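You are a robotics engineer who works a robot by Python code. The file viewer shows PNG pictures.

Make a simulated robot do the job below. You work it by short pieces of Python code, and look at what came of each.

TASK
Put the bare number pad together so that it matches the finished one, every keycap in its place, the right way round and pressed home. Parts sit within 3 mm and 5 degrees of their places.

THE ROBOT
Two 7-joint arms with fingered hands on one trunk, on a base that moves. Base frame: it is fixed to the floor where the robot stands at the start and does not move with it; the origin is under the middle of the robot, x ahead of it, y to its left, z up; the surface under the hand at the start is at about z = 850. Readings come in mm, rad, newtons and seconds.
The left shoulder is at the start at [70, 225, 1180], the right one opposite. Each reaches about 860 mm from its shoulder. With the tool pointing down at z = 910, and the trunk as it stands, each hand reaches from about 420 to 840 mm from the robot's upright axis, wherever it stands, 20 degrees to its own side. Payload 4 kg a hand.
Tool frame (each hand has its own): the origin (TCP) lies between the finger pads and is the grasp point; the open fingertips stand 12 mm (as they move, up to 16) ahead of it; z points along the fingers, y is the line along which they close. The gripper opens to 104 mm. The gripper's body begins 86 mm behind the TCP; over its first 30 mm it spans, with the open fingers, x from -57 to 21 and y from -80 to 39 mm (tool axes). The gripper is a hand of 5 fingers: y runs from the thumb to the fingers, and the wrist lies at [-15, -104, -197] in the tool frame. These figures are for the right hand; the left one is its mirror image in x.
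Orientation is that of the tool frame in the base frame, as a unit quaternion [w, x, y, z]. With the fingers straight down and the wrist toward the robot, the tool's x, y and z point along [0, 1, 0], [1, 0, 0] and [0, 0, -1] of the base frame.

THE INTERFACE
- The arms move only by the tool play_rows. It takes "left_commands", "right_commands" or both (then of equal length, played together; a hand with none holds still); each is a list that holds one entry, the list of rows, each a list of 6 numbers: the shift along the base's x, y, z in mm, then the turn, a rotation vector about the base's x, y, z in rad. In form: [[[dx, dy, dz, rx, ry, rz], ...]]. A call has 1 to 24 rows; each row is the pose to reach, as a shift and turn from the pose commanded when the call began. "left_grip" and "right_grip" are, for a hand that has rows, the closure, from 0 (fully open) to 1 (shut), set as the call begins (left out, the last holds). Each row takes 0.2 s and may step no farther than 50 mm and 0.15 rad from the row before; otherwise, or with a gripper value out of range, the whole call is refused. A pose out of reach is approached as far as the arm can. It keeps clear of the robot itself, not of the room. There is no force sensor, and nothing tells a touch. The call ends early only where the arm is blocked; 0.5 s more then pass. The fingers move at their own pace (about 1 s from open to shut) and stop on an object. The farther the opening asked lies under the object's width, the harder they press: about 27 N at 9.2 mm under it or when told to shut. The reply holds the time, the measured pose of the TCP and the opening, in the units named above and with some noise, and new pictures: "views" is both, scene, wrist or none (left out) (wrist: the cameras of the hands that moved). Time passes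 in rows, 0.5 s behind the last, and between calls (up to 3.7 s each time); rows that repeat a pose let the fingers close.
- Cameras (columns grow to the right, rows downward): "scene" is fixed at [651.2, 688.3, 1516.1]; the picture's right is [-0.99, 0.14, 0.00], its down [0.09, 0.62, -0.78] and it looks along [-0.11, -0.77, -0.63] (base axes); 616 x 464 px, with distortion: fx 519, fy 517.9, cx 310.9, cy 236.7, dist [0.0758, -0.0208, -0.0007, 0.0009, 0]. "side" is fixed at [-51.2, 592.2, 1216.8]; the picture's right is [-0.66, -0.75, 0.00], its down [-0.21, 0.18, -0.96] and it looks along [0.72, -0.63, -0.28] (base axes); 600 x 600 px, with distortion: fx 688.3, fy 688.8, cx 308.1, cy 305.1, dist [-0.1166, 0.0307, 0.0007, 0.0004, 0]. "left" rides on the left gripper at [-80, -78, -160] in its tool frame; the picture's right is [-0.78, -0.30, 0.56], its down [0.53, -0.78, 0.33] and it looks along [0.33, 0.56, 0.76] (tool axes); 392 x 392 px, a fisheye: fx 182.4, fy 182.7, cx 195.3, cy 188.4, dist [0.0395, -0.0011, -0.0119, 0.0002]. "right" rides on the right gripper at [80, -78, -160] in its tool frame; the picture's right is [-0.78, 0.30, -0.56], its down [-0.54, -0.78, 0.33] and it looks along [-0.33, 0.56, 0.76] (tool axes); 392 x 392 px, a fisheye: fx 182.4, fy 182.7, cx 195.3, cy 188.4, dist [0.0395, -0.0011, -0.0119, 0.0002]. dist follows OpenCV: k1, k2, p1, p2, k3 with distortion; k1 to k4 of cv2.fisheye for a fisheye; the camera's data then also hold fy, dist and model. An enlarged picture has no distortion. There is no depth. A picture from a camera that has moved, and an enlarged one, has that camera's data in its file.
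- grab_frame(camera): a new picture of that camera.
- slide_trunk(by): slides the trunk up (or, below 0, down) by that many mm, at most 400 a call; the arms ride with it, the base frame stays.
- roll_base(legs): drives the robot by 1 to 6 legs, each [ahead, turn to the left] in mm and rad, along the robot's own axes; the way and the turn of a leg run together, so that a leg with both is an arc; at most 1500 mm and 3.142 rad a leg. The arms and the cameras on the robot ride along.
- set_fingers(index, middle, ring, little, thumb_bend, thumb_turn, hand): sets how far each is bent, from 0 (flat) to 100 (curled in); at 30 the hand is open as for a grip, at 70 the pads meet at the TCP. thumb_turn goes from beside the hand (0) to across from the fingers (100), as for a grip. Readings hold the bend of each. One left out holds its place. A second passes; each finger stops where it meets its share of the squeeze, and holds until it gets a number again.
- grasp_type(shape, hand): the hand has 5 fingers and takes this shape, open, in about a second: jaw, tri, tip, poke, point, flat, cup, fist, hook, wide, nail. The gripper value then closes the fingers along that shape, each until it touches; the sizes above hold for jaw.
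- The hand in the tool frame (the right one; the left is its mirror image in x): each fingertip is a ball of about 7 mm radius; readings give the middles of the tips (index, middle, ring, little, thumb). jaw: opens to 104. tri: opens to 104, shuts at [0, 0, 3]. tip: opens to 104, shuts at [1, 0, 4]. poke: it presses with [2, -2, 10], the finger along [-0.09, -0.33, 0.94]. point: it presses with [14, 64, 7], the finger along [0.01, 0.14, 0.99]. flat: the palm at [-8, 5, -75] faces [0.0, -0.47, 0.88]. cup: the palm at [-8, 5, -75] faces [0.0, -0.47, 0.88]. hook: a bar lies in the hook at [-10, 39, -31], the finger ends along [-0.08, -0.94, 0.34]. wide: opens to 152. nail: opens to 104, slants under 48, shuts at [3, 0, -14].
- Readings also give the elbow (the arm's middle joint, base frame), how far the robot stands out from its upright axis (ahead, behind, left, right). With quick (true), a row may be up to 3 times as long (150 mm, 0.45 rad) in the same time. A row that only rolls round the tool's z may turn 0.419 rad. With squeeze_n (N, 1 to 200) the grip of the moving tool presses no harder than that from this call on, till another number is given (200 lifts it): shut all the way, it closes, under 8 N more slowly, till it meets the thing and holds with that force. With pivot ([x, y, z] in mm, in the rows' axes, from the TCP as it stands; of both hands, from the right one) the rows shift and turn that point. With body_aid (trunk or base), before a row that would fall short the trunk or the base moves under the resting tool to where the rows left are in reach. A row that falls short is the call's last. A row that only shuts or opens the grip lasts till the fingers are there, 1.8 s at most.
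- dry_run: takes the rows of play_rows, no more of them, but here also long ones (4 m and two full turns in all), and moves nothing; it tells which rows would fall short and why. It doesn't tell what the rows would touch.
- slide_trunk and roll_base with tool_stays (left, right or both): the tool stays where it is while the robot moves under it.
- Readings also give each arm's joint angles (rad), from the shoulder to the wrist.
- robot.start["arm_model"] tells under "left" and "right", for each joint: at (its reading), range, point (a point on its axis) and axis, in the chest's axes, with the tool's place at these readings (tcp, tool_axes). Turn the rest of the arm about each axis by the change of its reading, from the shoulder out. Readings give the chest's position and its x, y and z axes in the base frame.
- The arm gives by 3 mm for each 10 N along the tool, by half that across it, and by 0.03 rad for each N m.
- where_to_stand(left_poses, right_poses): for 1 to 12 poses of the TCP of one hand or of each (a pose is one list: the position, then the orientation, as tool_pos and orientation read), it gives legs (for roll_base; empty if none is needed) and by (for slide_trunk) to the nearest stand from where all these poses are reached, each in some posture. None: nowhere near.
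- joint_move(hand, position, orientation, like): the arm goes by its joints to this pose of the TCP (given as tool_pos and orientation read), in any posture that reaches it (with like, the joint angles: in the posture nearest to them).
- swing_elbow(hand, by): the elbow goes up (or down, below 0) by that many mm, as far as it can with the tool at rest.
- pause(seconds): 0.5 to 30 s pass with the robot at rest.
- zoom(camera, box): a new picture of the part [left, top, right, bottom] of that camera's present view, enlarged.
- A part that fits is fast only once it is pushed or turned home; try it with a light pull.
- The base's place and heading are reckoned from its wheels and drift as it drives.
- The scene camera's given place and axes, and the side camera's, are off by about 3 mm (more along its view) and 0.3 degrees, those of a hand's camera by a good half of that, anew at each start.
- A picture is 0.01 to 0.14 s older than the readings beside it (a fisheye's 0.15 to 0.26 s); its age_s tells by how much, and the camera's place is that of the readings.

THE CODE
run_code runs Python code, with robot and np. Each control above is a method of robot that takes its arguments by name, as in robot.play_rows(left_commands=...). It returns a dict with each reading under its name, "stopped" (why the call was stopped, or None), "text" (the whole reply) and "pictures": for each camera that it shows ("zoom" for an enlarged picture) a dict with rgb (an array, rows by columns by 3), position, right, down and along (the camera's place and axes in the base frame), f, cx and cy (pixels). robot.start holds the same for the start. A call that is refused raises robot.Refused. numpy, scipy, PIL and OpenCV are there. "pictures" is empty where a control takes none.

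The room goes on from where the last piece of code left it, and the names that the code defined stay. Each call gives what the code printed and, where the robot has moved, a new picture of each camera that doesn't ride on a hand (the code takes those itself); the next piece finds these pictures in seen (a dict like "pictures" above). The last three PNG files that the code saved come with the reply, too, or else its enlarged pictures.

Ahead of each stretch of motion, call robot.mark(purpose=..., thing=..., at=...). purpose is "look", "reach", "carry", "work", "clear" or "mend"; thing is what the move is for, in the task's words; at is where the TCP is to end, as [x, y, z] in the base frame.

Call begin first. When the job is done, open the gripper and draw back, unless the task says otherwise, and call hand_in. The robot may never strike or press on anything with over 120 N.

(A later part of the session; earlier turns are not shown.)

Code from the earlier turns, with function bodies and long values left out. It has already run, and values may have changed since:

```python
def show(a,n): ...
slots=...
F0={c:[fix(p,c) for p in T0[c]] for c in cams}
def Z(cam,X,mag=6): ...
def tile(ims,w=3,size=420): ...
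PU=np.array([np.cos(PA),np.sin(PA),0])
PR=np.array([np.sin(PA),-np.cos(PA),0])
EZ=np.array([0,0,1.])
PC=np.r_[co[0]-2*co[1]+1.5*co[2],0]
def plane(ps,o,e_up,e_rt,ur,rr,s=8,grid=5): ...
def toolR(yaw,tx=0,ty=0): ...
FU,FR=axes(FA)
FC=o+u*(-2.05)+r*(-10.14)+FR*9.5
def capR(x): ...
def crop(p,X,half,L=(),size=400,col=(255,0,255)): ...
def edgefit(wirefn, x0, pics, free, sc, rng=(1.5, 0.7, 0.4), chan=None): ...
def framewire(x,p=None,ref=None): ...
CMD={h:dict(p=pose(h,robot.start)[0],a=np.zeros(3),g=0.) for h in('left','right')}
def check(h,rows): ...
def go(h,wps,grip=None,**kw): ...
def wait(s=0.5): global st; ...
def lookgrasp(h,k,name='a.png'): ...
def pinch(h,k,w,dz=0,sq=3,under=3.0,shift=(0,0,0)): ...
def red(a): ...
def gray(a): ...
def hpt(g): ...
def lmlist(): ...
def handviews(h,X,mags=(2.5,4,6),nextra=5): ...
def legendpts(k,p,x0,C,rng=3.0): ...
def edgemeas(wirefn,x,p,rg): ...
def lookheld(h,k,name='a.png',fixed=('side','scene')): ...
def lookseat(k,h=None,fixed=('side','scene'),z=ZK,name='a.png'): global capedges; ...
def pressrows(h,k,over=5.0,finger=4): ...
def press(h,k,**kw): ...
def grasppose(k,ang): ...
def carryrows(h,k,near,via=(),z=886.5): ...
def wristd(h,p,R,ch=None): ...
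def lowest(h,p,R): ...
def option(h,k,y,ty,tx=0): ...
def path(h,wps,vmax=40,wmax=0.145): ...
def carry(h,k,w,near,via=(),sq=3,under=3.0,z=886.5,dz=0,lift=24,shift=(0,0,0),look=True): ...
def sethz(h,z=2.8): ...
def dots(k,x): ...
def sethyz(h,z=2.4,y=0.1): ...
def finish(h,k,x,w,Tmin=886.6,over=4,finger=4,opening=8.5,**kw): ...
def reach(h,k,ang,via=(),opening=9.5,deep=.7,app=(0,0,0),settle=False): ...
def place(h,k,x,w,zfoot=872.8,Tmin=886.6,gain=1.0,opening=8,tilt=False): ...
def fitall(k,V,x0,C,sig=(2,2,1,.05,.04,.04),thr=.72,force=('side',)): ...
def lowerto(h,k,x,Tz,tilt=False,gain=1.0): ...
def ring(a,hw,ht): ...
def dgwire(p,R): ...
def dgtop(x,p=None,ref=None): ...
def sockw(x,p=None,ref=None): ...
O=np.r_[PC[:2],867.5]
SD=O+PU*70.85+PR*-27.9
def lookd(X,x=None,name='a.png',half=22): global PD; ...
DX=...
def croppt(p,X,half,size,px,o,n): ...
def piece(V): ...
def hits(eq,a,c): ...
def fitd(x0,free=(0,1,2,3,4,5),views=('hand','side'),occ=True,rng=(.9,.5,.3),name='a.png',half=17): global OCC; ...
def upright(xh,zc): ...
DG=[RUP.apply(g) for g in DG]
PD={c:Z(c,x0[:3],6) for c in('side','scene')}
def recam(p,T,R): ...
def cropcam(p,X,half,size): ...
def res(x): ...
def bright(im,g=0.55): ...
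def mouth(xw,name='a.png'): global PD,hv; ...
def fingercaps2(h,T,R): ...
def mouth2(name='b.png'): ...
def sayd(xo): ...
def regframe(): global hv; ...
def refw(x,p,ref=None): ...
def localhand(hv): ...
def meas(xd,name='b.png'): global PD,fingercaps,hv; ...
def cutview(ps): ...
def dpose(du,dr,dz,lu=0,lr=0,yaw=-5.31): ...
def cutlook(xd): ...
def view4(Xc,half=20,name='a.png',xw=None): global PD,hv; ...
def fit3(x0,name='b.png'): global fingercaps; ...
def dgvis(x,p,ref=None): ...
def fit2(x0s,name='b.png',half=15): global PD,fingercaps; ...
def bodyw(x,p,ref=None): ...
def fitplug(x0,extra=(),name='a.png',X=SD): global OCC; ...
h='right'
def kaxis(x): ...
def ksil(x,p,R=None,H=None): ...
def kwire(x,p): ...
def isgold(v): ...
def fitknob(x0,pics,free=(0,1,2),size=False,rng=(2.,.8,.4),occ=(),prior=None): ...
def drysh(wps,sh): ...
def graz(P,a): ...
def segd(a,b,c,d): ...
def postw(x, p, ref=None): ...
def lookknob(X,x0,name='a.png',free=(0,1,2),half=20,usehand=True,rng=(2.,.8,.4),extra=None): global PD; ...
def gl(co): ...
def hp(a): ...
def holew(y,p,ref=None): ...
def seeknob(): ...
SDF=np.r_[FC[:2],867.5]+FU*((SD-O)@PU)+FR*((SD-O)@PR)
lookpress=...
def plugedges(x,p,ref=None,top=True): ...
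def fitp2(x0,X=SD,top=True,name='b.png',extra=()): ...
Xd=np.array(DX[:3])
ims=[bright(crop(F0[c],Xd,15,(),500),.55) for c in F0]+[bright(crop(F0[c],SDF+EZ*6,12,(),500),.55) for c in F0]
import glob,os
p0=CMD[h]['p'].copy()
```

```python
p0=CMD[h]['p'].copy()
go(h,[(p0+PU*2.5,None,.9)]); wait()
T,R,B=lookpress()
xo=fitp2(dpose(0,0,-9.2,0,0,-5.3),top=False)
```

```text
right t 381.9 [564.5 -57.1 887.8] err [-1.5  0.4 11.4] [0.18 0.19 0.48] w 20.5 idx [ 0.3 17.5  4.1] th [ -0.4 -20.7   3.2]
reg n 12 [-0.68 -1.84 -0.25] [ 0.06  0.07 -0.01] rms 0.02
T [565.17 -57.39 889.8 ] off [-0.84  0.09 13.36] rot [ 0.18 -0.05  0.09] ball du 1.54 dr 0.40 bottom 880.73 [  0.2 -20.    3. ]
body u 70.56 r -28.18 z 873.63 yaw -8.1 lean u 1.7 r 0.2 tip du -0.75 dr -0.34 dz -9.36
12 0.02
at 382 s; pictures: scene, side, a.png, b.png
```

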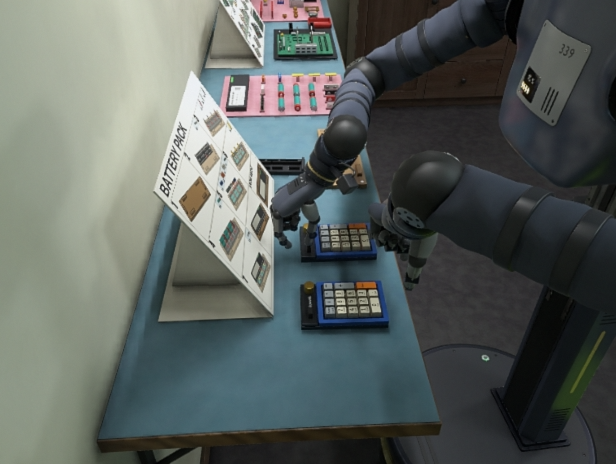

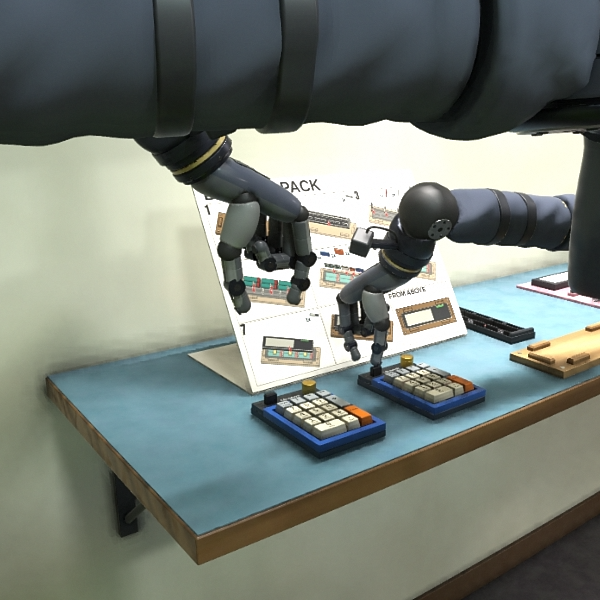

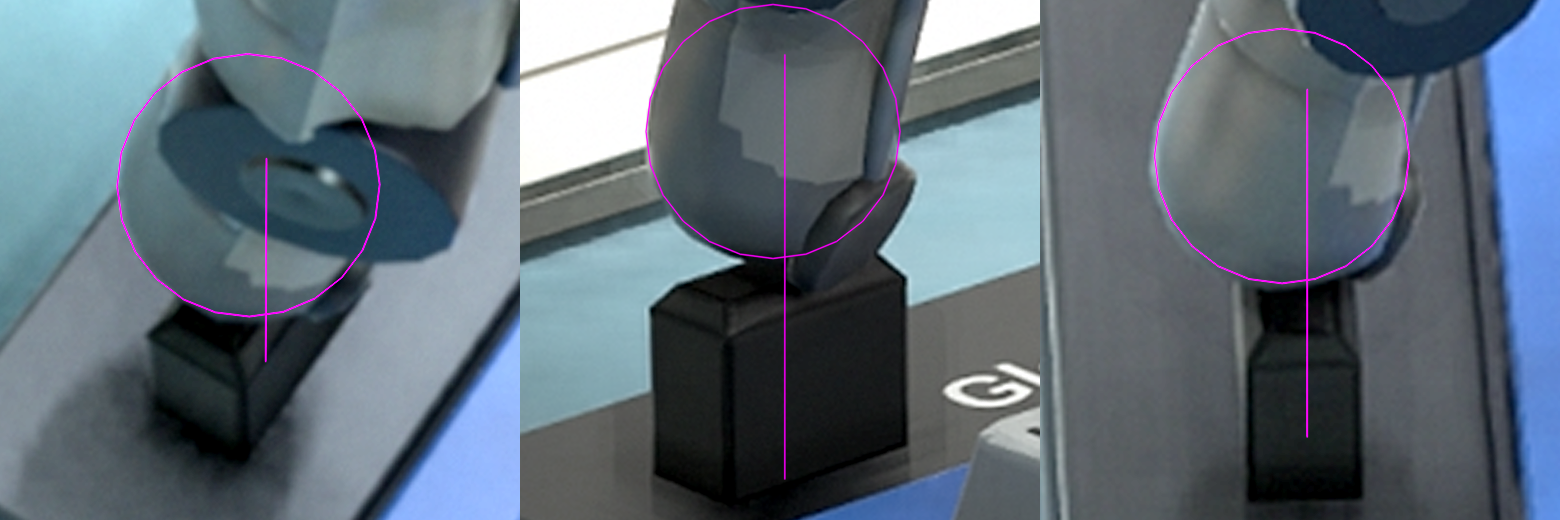

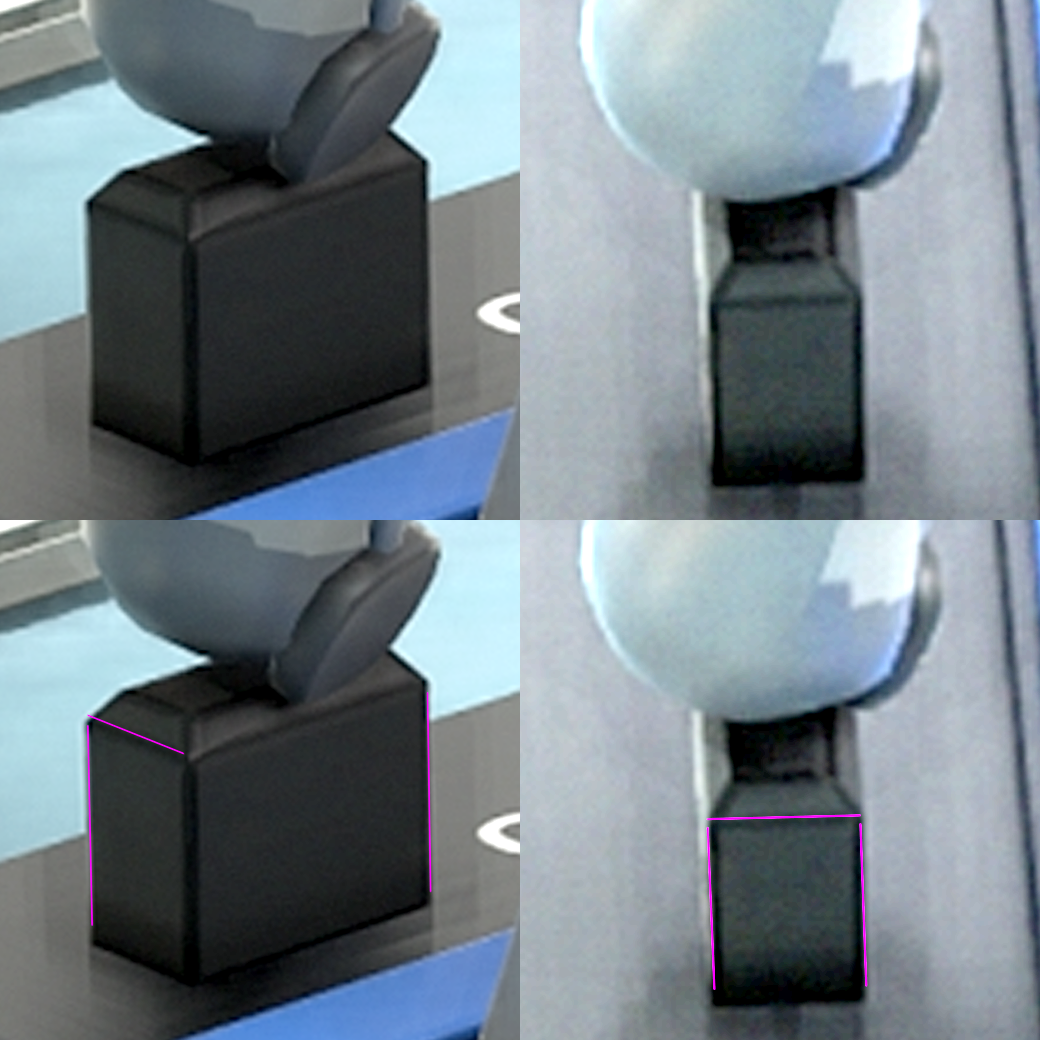

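```python
p0=CMD[h]['p'].copy()
robot.mark(purpose='clear',thing='USB plug',at=(p0+EZ*22).round().tolist())
go(h,[(p0+EZ*11-PU*1.8,None,5.5),(p0+EZ*22-PU*1.8,None,11)]); wait()
xo=fitp2(dpose(0,0,-9.0,0,0,-5.3),name='b.png')
def diffplug(name='a.png'):
    ims=[]
    for c in('side','scene'):
        for X_ in(SD,SDF):
            p=Z(c,X_+EZ*6,9); U_,R_=(PU,PR) if X_ is SD else (FU,FR)
            x_=np.r_[X_[:2],874.16,np.arctan2(U_[1],U_[0]),0,0]
            ims.append(bright(crop(p,X_+EZ*6,11,dgwire(x_[:3],capR(x_))[:16],500),.6))
    show(tile(ims,2,600),name)
diffplug()
```

```text
right t 383.7 [564.7 -56.8 899.5] err [0.5 0.5 1.1] [ 0.41 -0.22  0.06] w 21.9 idx [ 0.3 17.5  4.1] th [  0.5 -19.2   3.4]
body u 70.53 r -27.93 z 873.75 yaw -6.4 lean u 1.6 r 0.8 tip du -0.76 dr -0.25 dz -9.24
22 0.04
at 384 s; pictures: scene, side, b.png, a.png
```

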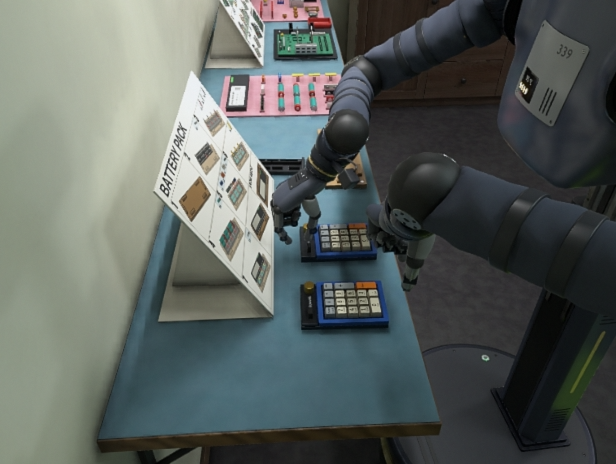

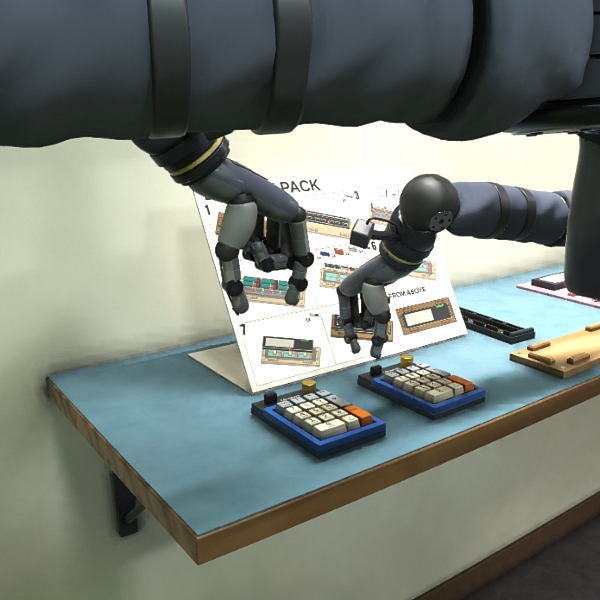

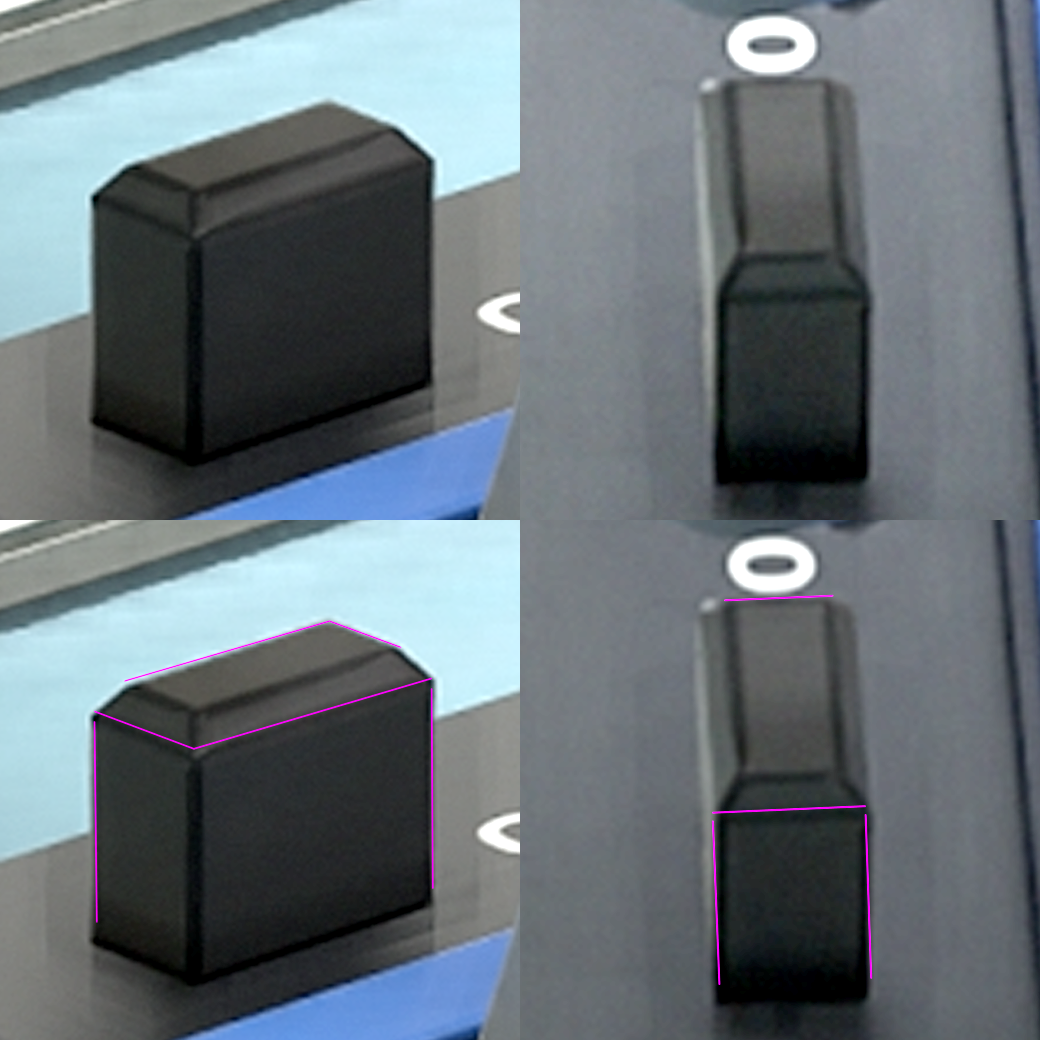

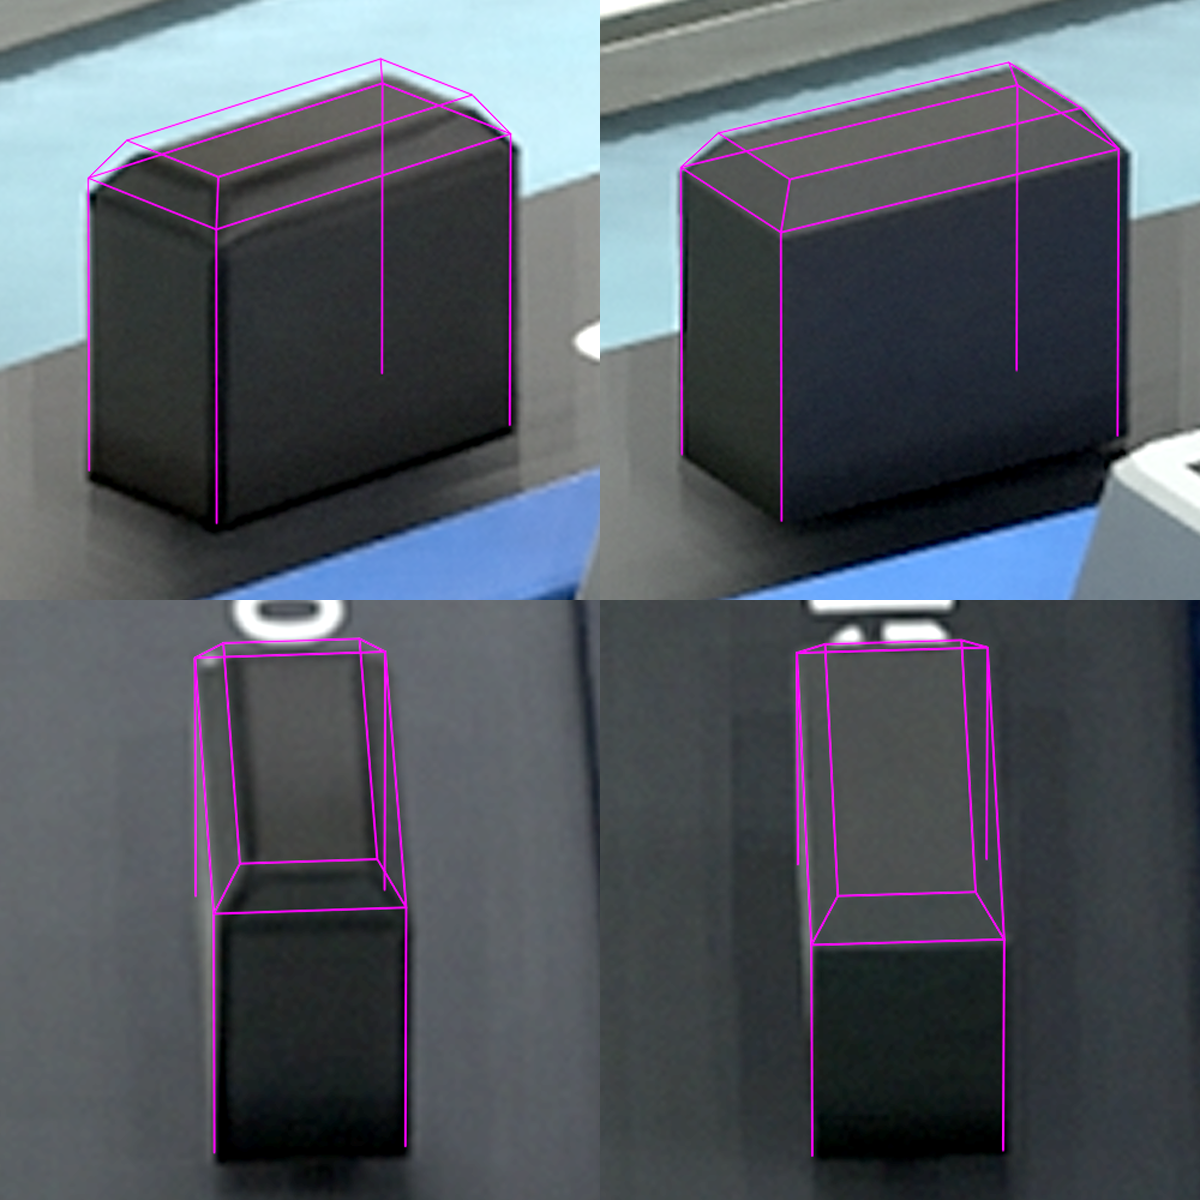

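```python
a_=np.array([-5.3,0,0]); off=np.array([0.1,.3,2.0])
q=SD*[1,1,0]-PU*.15+EZ*883.9-off-toolR(*a_).apply([.4,0,0])
wps=[(q+EZ*14,a_,22),(q+EZ*3,a_,8)]
robot.mark(purpose='reach',thing='USB plug',at=q.round().tolist())
if check(h,path(h,wps)):
    go(h,wps,grip=12); wait()
    T,R,B=lookd(SD+EZ*11,None,half=20)
    print([((b_-SD)@PU,(b_-SD)@PR,b_[2]) for b_ in B])
```

```text
rows 3 sign 46 wall 259 every row is in reach
right t 385.3 [543.4 -55.  885.4] err [-0.3  2.4  0.5] [0.25 0.07 0.36] w 13.3 idx [1.2 7.8 2. ] th [-0.9 -9.6  1.2]
reg n 12 [-0.61 -1.74 -0.84] [0.12 0.07 0.08] rms 0.02
true TCP [543.73 -56.66 887.12] off [0.07 0.74 2.22] rot [ 0.16 -0.07 -0.03]
[(np.float64(11.88228892924556), np.float64(-0.8399019654994903), np.float64(883.033019259202)), (np.float64(-13.91925606931475), np.float64(-0.24527328196890977), np.float64(884.5083810507589))]
at 386 s; pictures: scene, side, a.png
```

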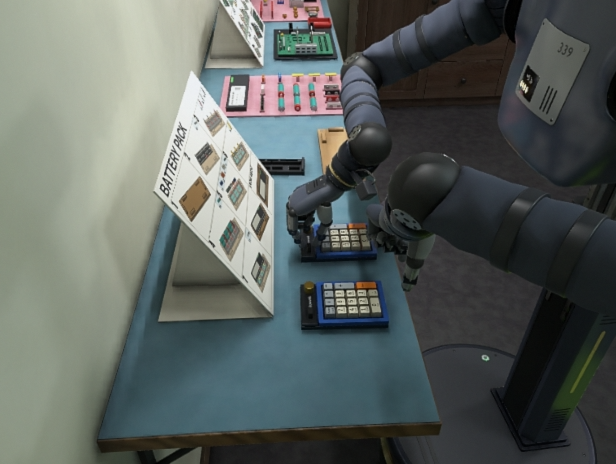

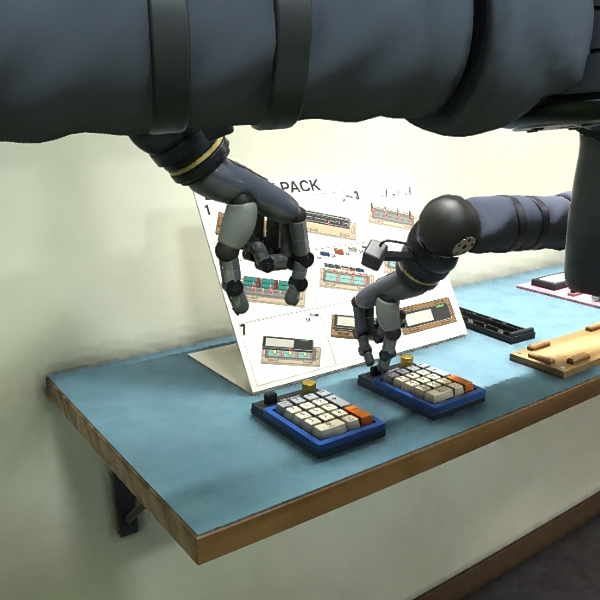

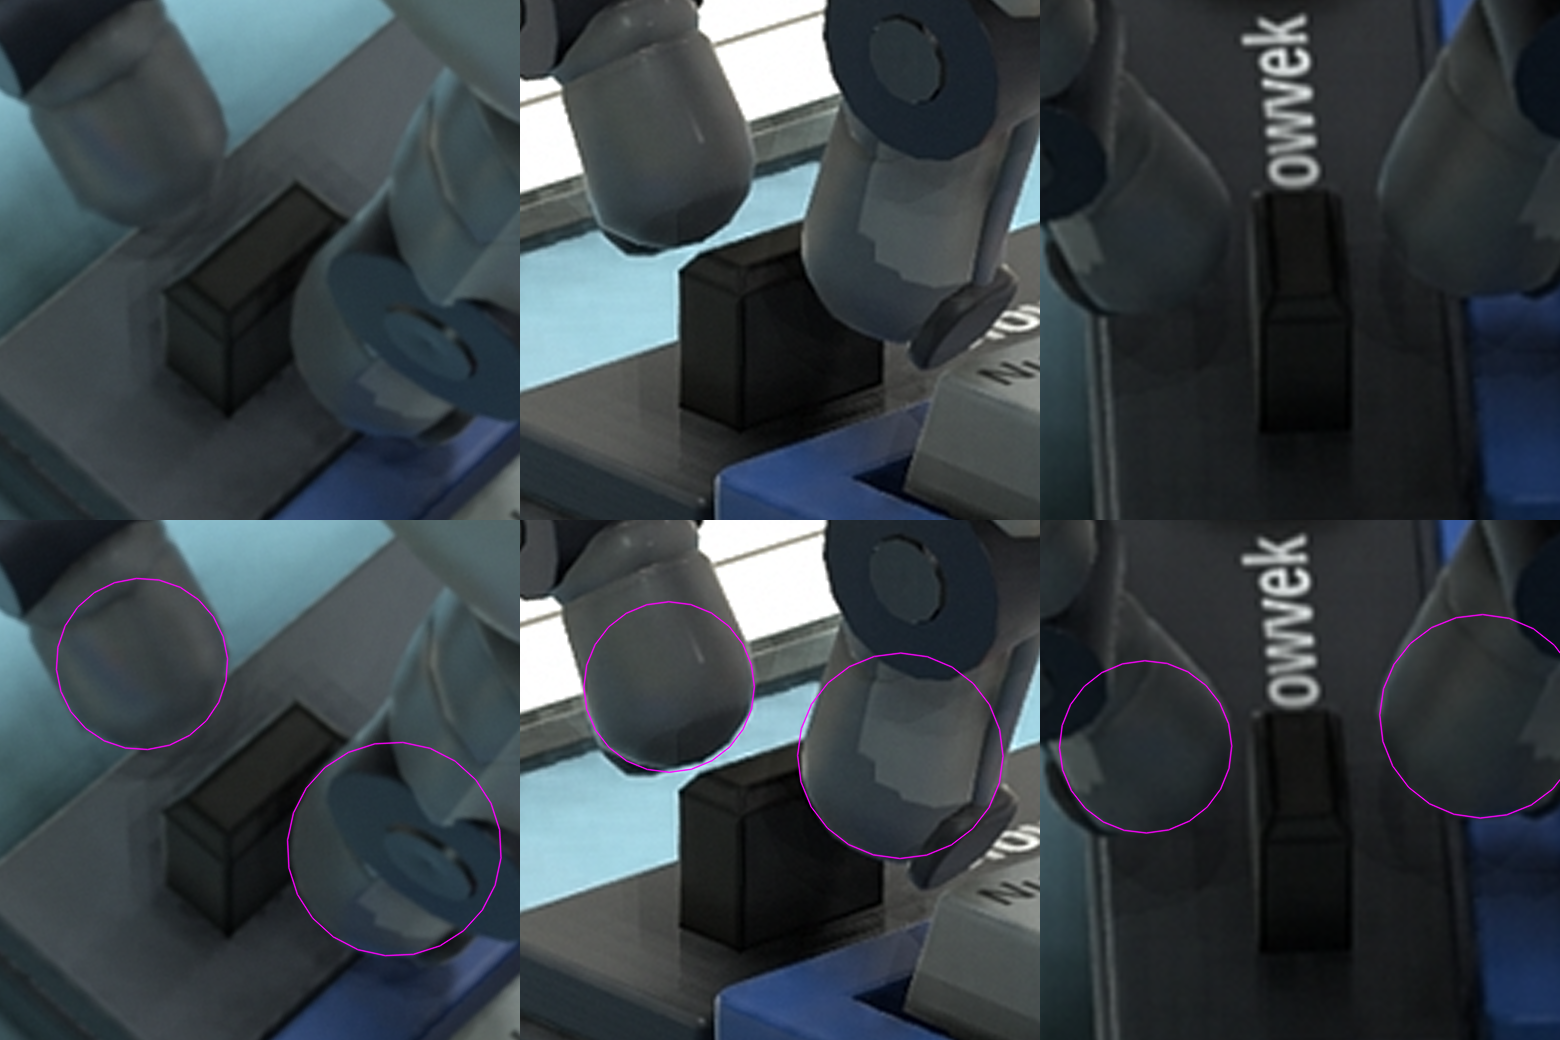

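```python
q=CMD[h]['p']-EZ*4.0+PU*.2
robot.mark(purpose='work',thing='USB plug',at=(q+EZ*2).round().tolist())
go(h,[(q,None)],grip=3.5,squeeze_n=3); 
T,R,B=lookd(SD+EZ*11,None,half=20,name='b.png'); P1=dict(PD)
go(h,[(q+EZ*2.2,None)]); wait()
T2,R,B=lookd(SD+EZ*11,None,half=20,name='c.png'); P2=dict(PD)
show(tile([bright(crop(P_[c],SD+EZ*6,16,[(SD+PR*-7.25+PU*-3.5,SD+PR*-7.25+PU*3.5),(SD+PR*-7.25+PU*-3.5,SD+PR*7.25+PU*-3.5)],600),.55) for c in('side','scene') for P_ in(P1,P2)],2,600),'a.png')
```

```text
right t 386.4 [542.1 -55.8 882.1] err [-1.8  1.6  1.2] [0.25 0.23 0.36] w 8.4 idx [ 0.5 10.1  3.4] th [ 0.1 -9.6  2. ]
reg n 12 [-1.42 -1.34  0.43] [ 0.16  0.11 -0.09] rms 0.02
true TCP [543.48 -56.64 883.17] off [-0.38  0.77  2.27] rot [ 0.11 -0.07 -0.06]
right t 387.1 [541.9 -54.2 884.1] err [-2.   3.2  1. ] [0.33 0.15 0.36] w 6.9 idx [0.5 8.4 3.3] th [ 0.2 -9.   2. ]
reg n 12 [ 0.58 -1.82  0.31] [ 0.05 -0.04  0.02] rms 0.02
true TCP [543.65 -56.4  885.5 ] off [-0.21  1.02  2.4 ] rot [ 0.15 -0.16 -0.04]
at 388 s; pictures: scene, side, b.png, c.png, a.png
```

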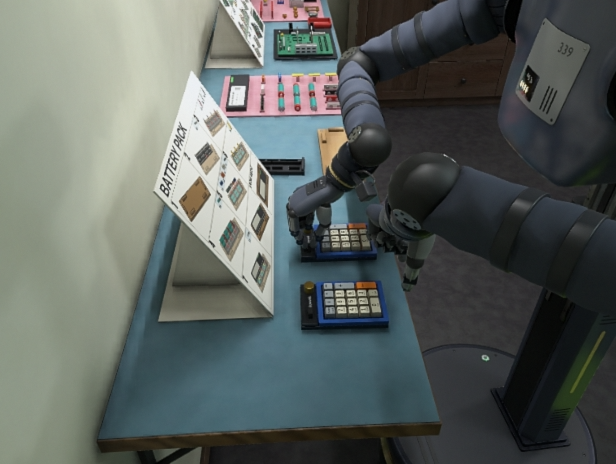

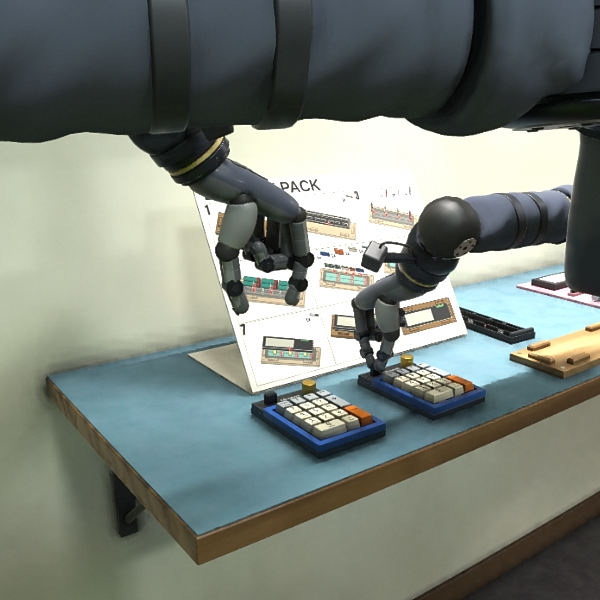

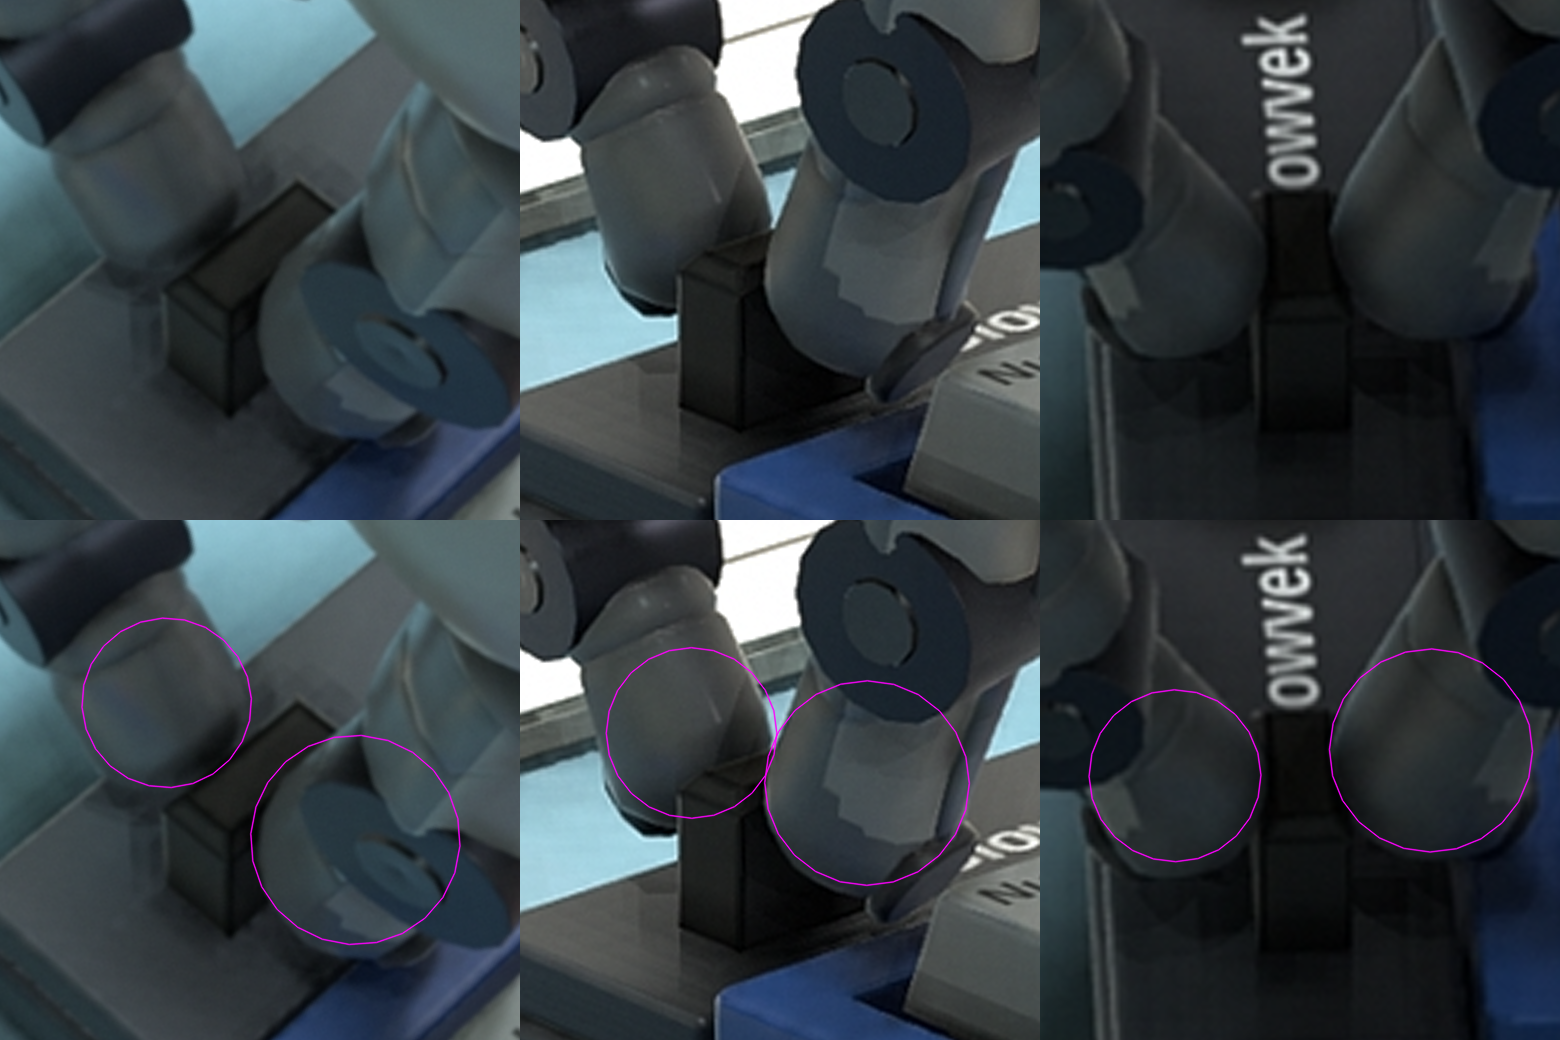

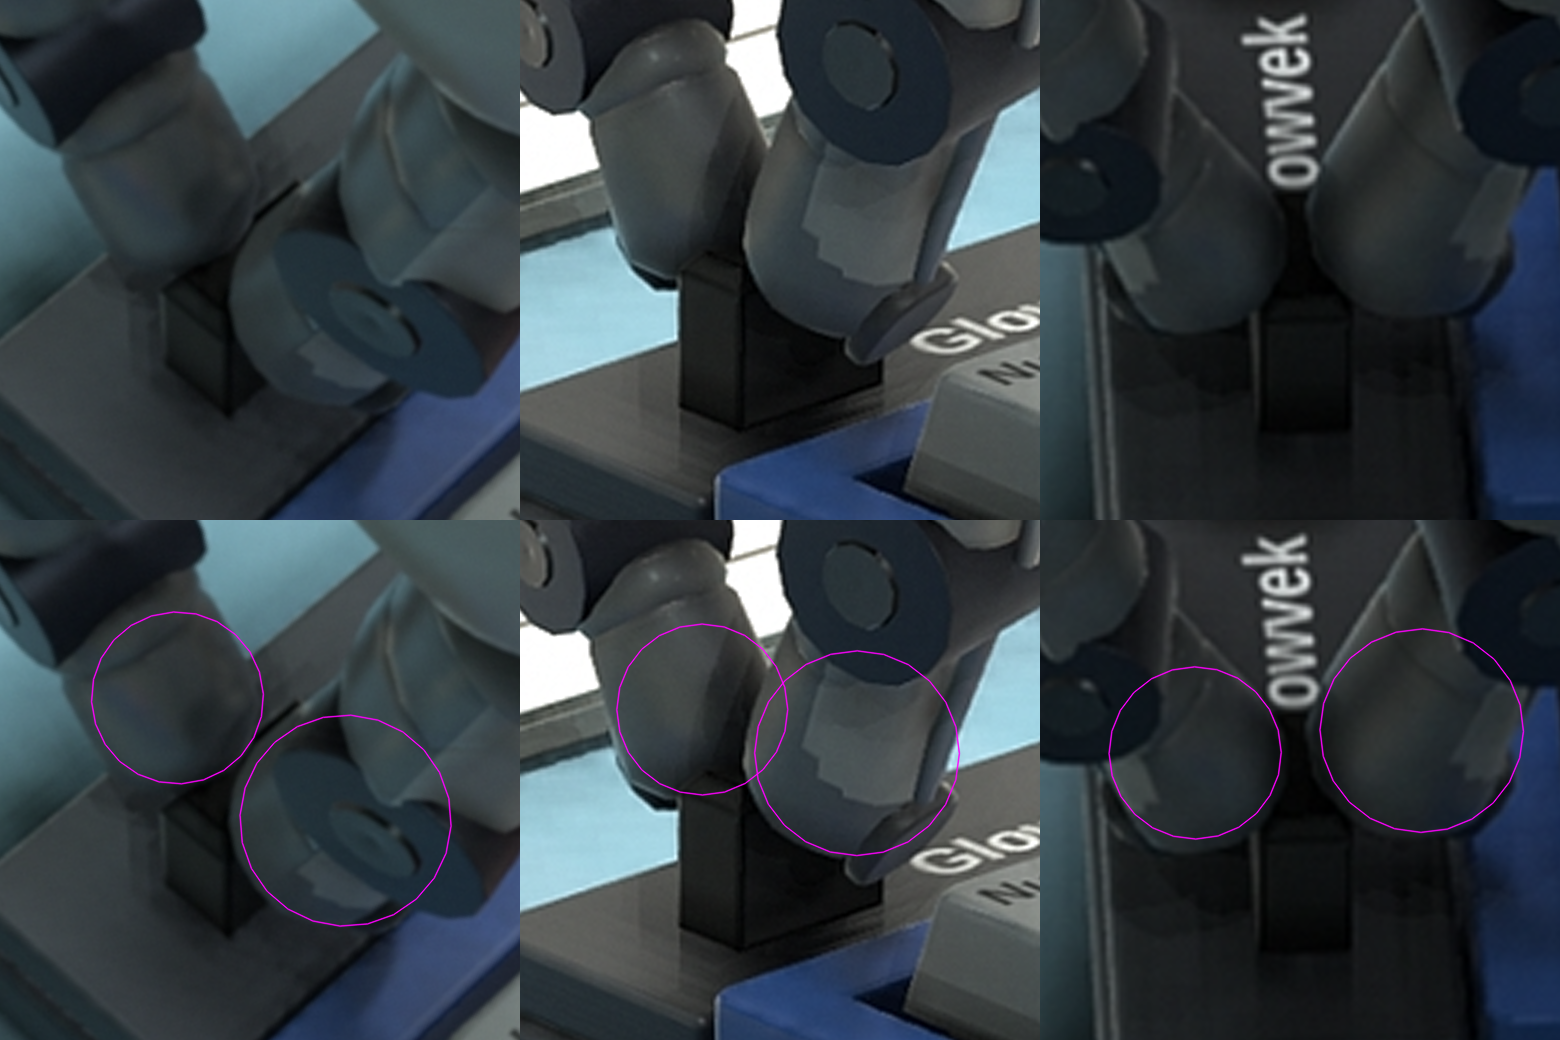

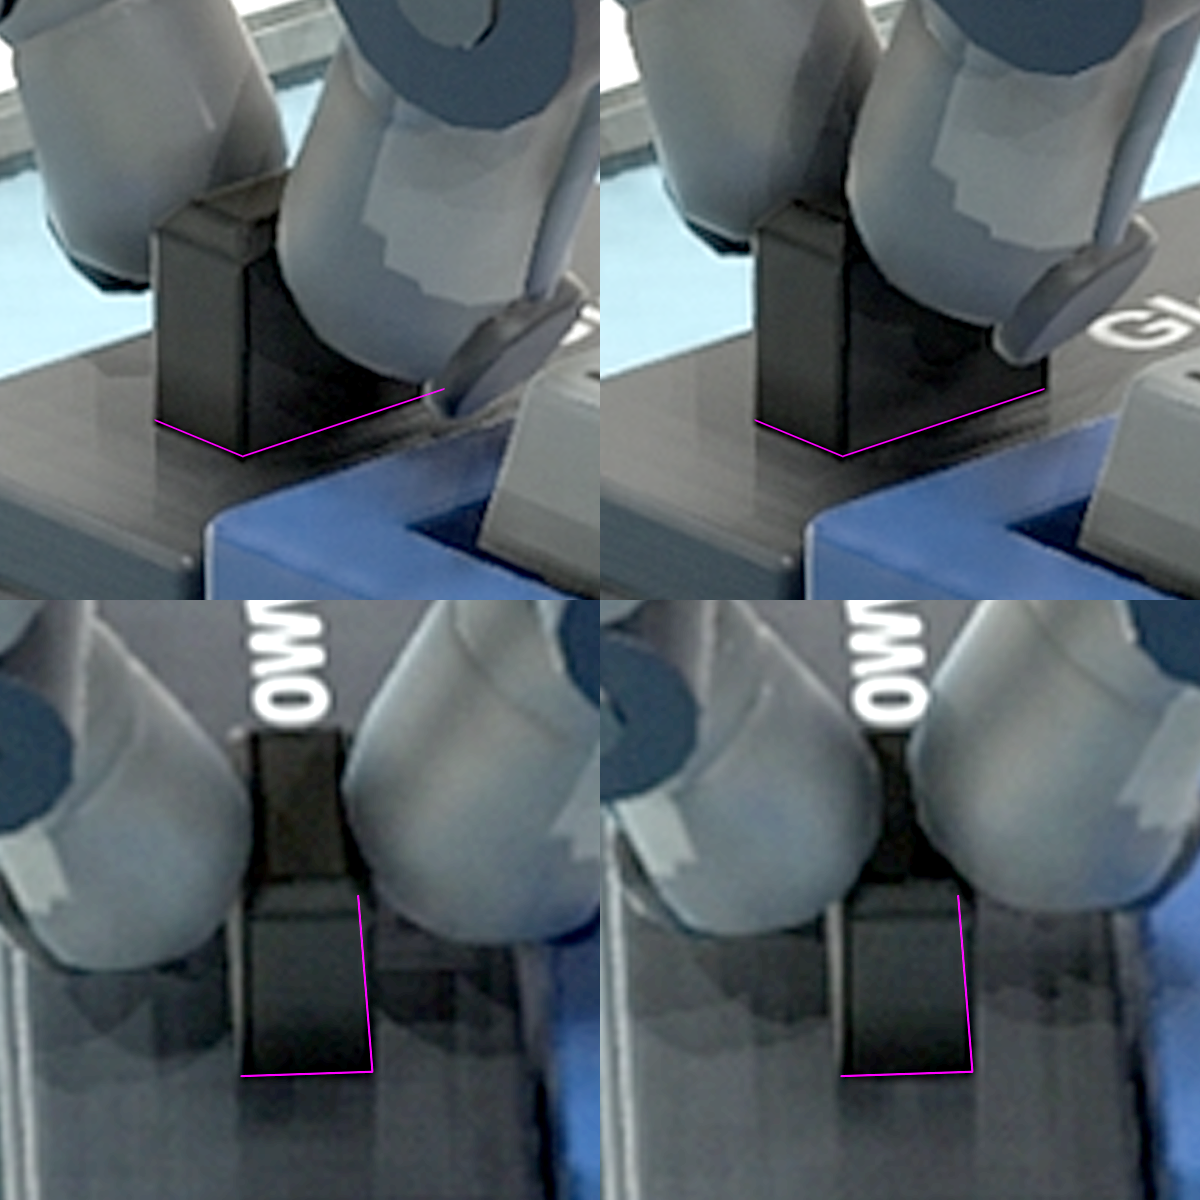

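```python
for k_ in slots:
    try: lookseat(k_,None,name=None)
    except Exception as e_: print(k_,'ERR',e_)
show(tile([Z('side',O,4)['rgb'],Z('scene',O,5)['rgb']],2,700),'a.png')
```

```text
Num foot du 0.06 dr -0.04 z 869.12 top z 879.12 yaw -0.7 tilt [ 0.  -0.1]
{'side': 0.96, 'scene': 0.97} 0.06
/ foot du -0.25 dr -0.42 z 869.37 top z 879.37 yaw -0.6 tilt [-0.1 -0.2]
{'side': 0.94, 'scene': 0.75} 0.11
* foot du 0.10 dr -0.09 z 869.21 top z 879.21 yaw -0.1 tilt [ 0. -0.]
{'side': 0.89, 'scene': 0.01} 0.02
- foot du 0.10 dr -0.08 z 869.20 top z 879.20 yaw 0.0 tilt [ 0. -0.]
{'side': 0.93, 'scene': 0.02} 0.02
7 foot du 0.11 dr -0.03 z 869.14 top z 879.14 yaw 0.4 tilt [-0.   0.1]
{'side': 0.93, 'scene': 0.94} 0.05
8 foot du 0.06 dr -0.16 z 869.23 top z 879.23 yaw -0.1 tilt [ 0. -0.]
{'side': 0.91, 'scene': 0.91} 0.04
9 foot du 0.06 dr -0.14 z 869.21 top z 879.21 yaw 0.0 tilt [0. 0.]
{'side': 0.91, 'scene': 0.92} 0.08
+ foot du 0.04 dr -0.20 z 869.25 top z 879.25 yaw 0.0 tilt [0. 0.]
{'side': 0.89, 'scene': 0.9} 0.05
4 foot du 0.04 dr -0.05 z 869.12 top z 879.12 yaw 0.0 tilt [0. 0.]
{'side': 0.93, 'scene': 0.93} 0.01
5 foot du 0.06 dr -0.03 z 869.13 top z 879.13 yaw 0.1 tilt [-0.  0.]
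{'side': 0.91, 'scene': 0.92} 0.02
6 foot du 0.03 dr -0.16 z 869.23 top z 879.23 yaw 1.4 tilt [0.  0.2]
{'side': 0.91, 'scene': 0.92} 0.15
1 foot du 0.01 dr -0.08 z 869.16 top z 879.16 yaw 0.5 tilt [-0.   0.1]
{'side': 0.93, 'scene': 0.94} 0.05
2 foot du 0.04 dr -0.06 z 869.16 top z 879.16 yaw -0.0 tilt [ 0. -0.]
{'side': 0.93, 'scene': 0.94} 0.03
3 foot du 0.07 dr -0.02 z 869.09 top z 879.09 yaw -0.1 tilt [0. 0.]
{'side': 0.92, 'scene': 0.93} 0.06
Enter foot du 0.09 dr -0.10 z 869.15 top z 879.15 yaw -0.2 tilt [ 0. -0.]
{'side': 0.83, 'scene': 0.86} 0.14
0 foot du 0.08 dr -0.08 z 869.16 top z 879.16 yaw 0.2 tilt [0. 0.]
{'side': 0.84, 'scene': 0.86} 0.08
Del foot du 0.03 dr -0.08 z 869.15 top z 879.15 yaw -0.3 tilt [ 0.  -0.1]
{'side': 0.9, 'scene': 0.89} 0.05
at 388 s; pictures: a.png
```

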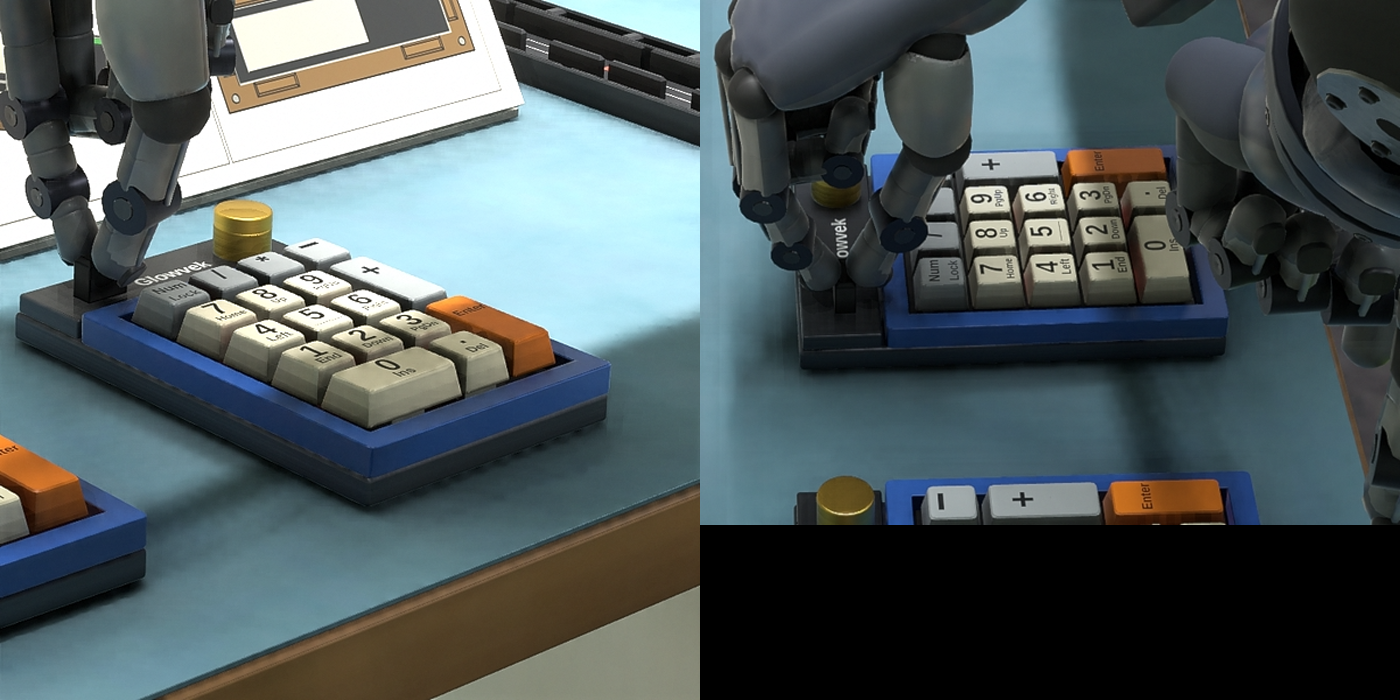

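```python
ims=[]
for (C_,U_,R_) in((np.r_[PC[:2],0],PU,PR),(np.r_[FC[:2],0],FU,FR)):
    o=C_-R_*47.4-U_*45+EZ*862
    p=Z('side',o,10); ims.append(bright(plane(p,o,EZ,-U_,(-13,11),(-16,16),24,2),.8))
    o=C_-U_*57.9-R_*32+EZ*862
    p=Z('side',o,10); ims.append(bright(plane(p,o,EZ,R_,(-13,11),(-18,14),24,2),.8))
show(tile(ims,2,768),'a.png')
for C_,U_ in((PC,PU),(FC,FU)):
    x0=np.r_[C_[:2],870.1,np.arctan2(U_[1],U_[0]),0,0]
    V={c:Z(c,x0[:3],4) for c in('scene','side')}
    xf_,n_,e_=edgefit(framewire,x0,list(V.values()),range(6),np.array([1,1,1,.02,.02,.02]),rng=(1.2,.8,.5)); print((xf_[:3]-x0[:3]).round(2),xf_[2].round(2),np.degrees(xf_[3:]-x0[3:]).round(2),n_,e_)
```

```text
[-0.47 -0.26 -0.35] 869.75 [-0.16  0.46  0.34] 329 0.23
[-0.12  0.01  0.23] 870.33 [-0.05 -0.32  0.02] 341 0.13
at 388 s; pictures: a.png
```

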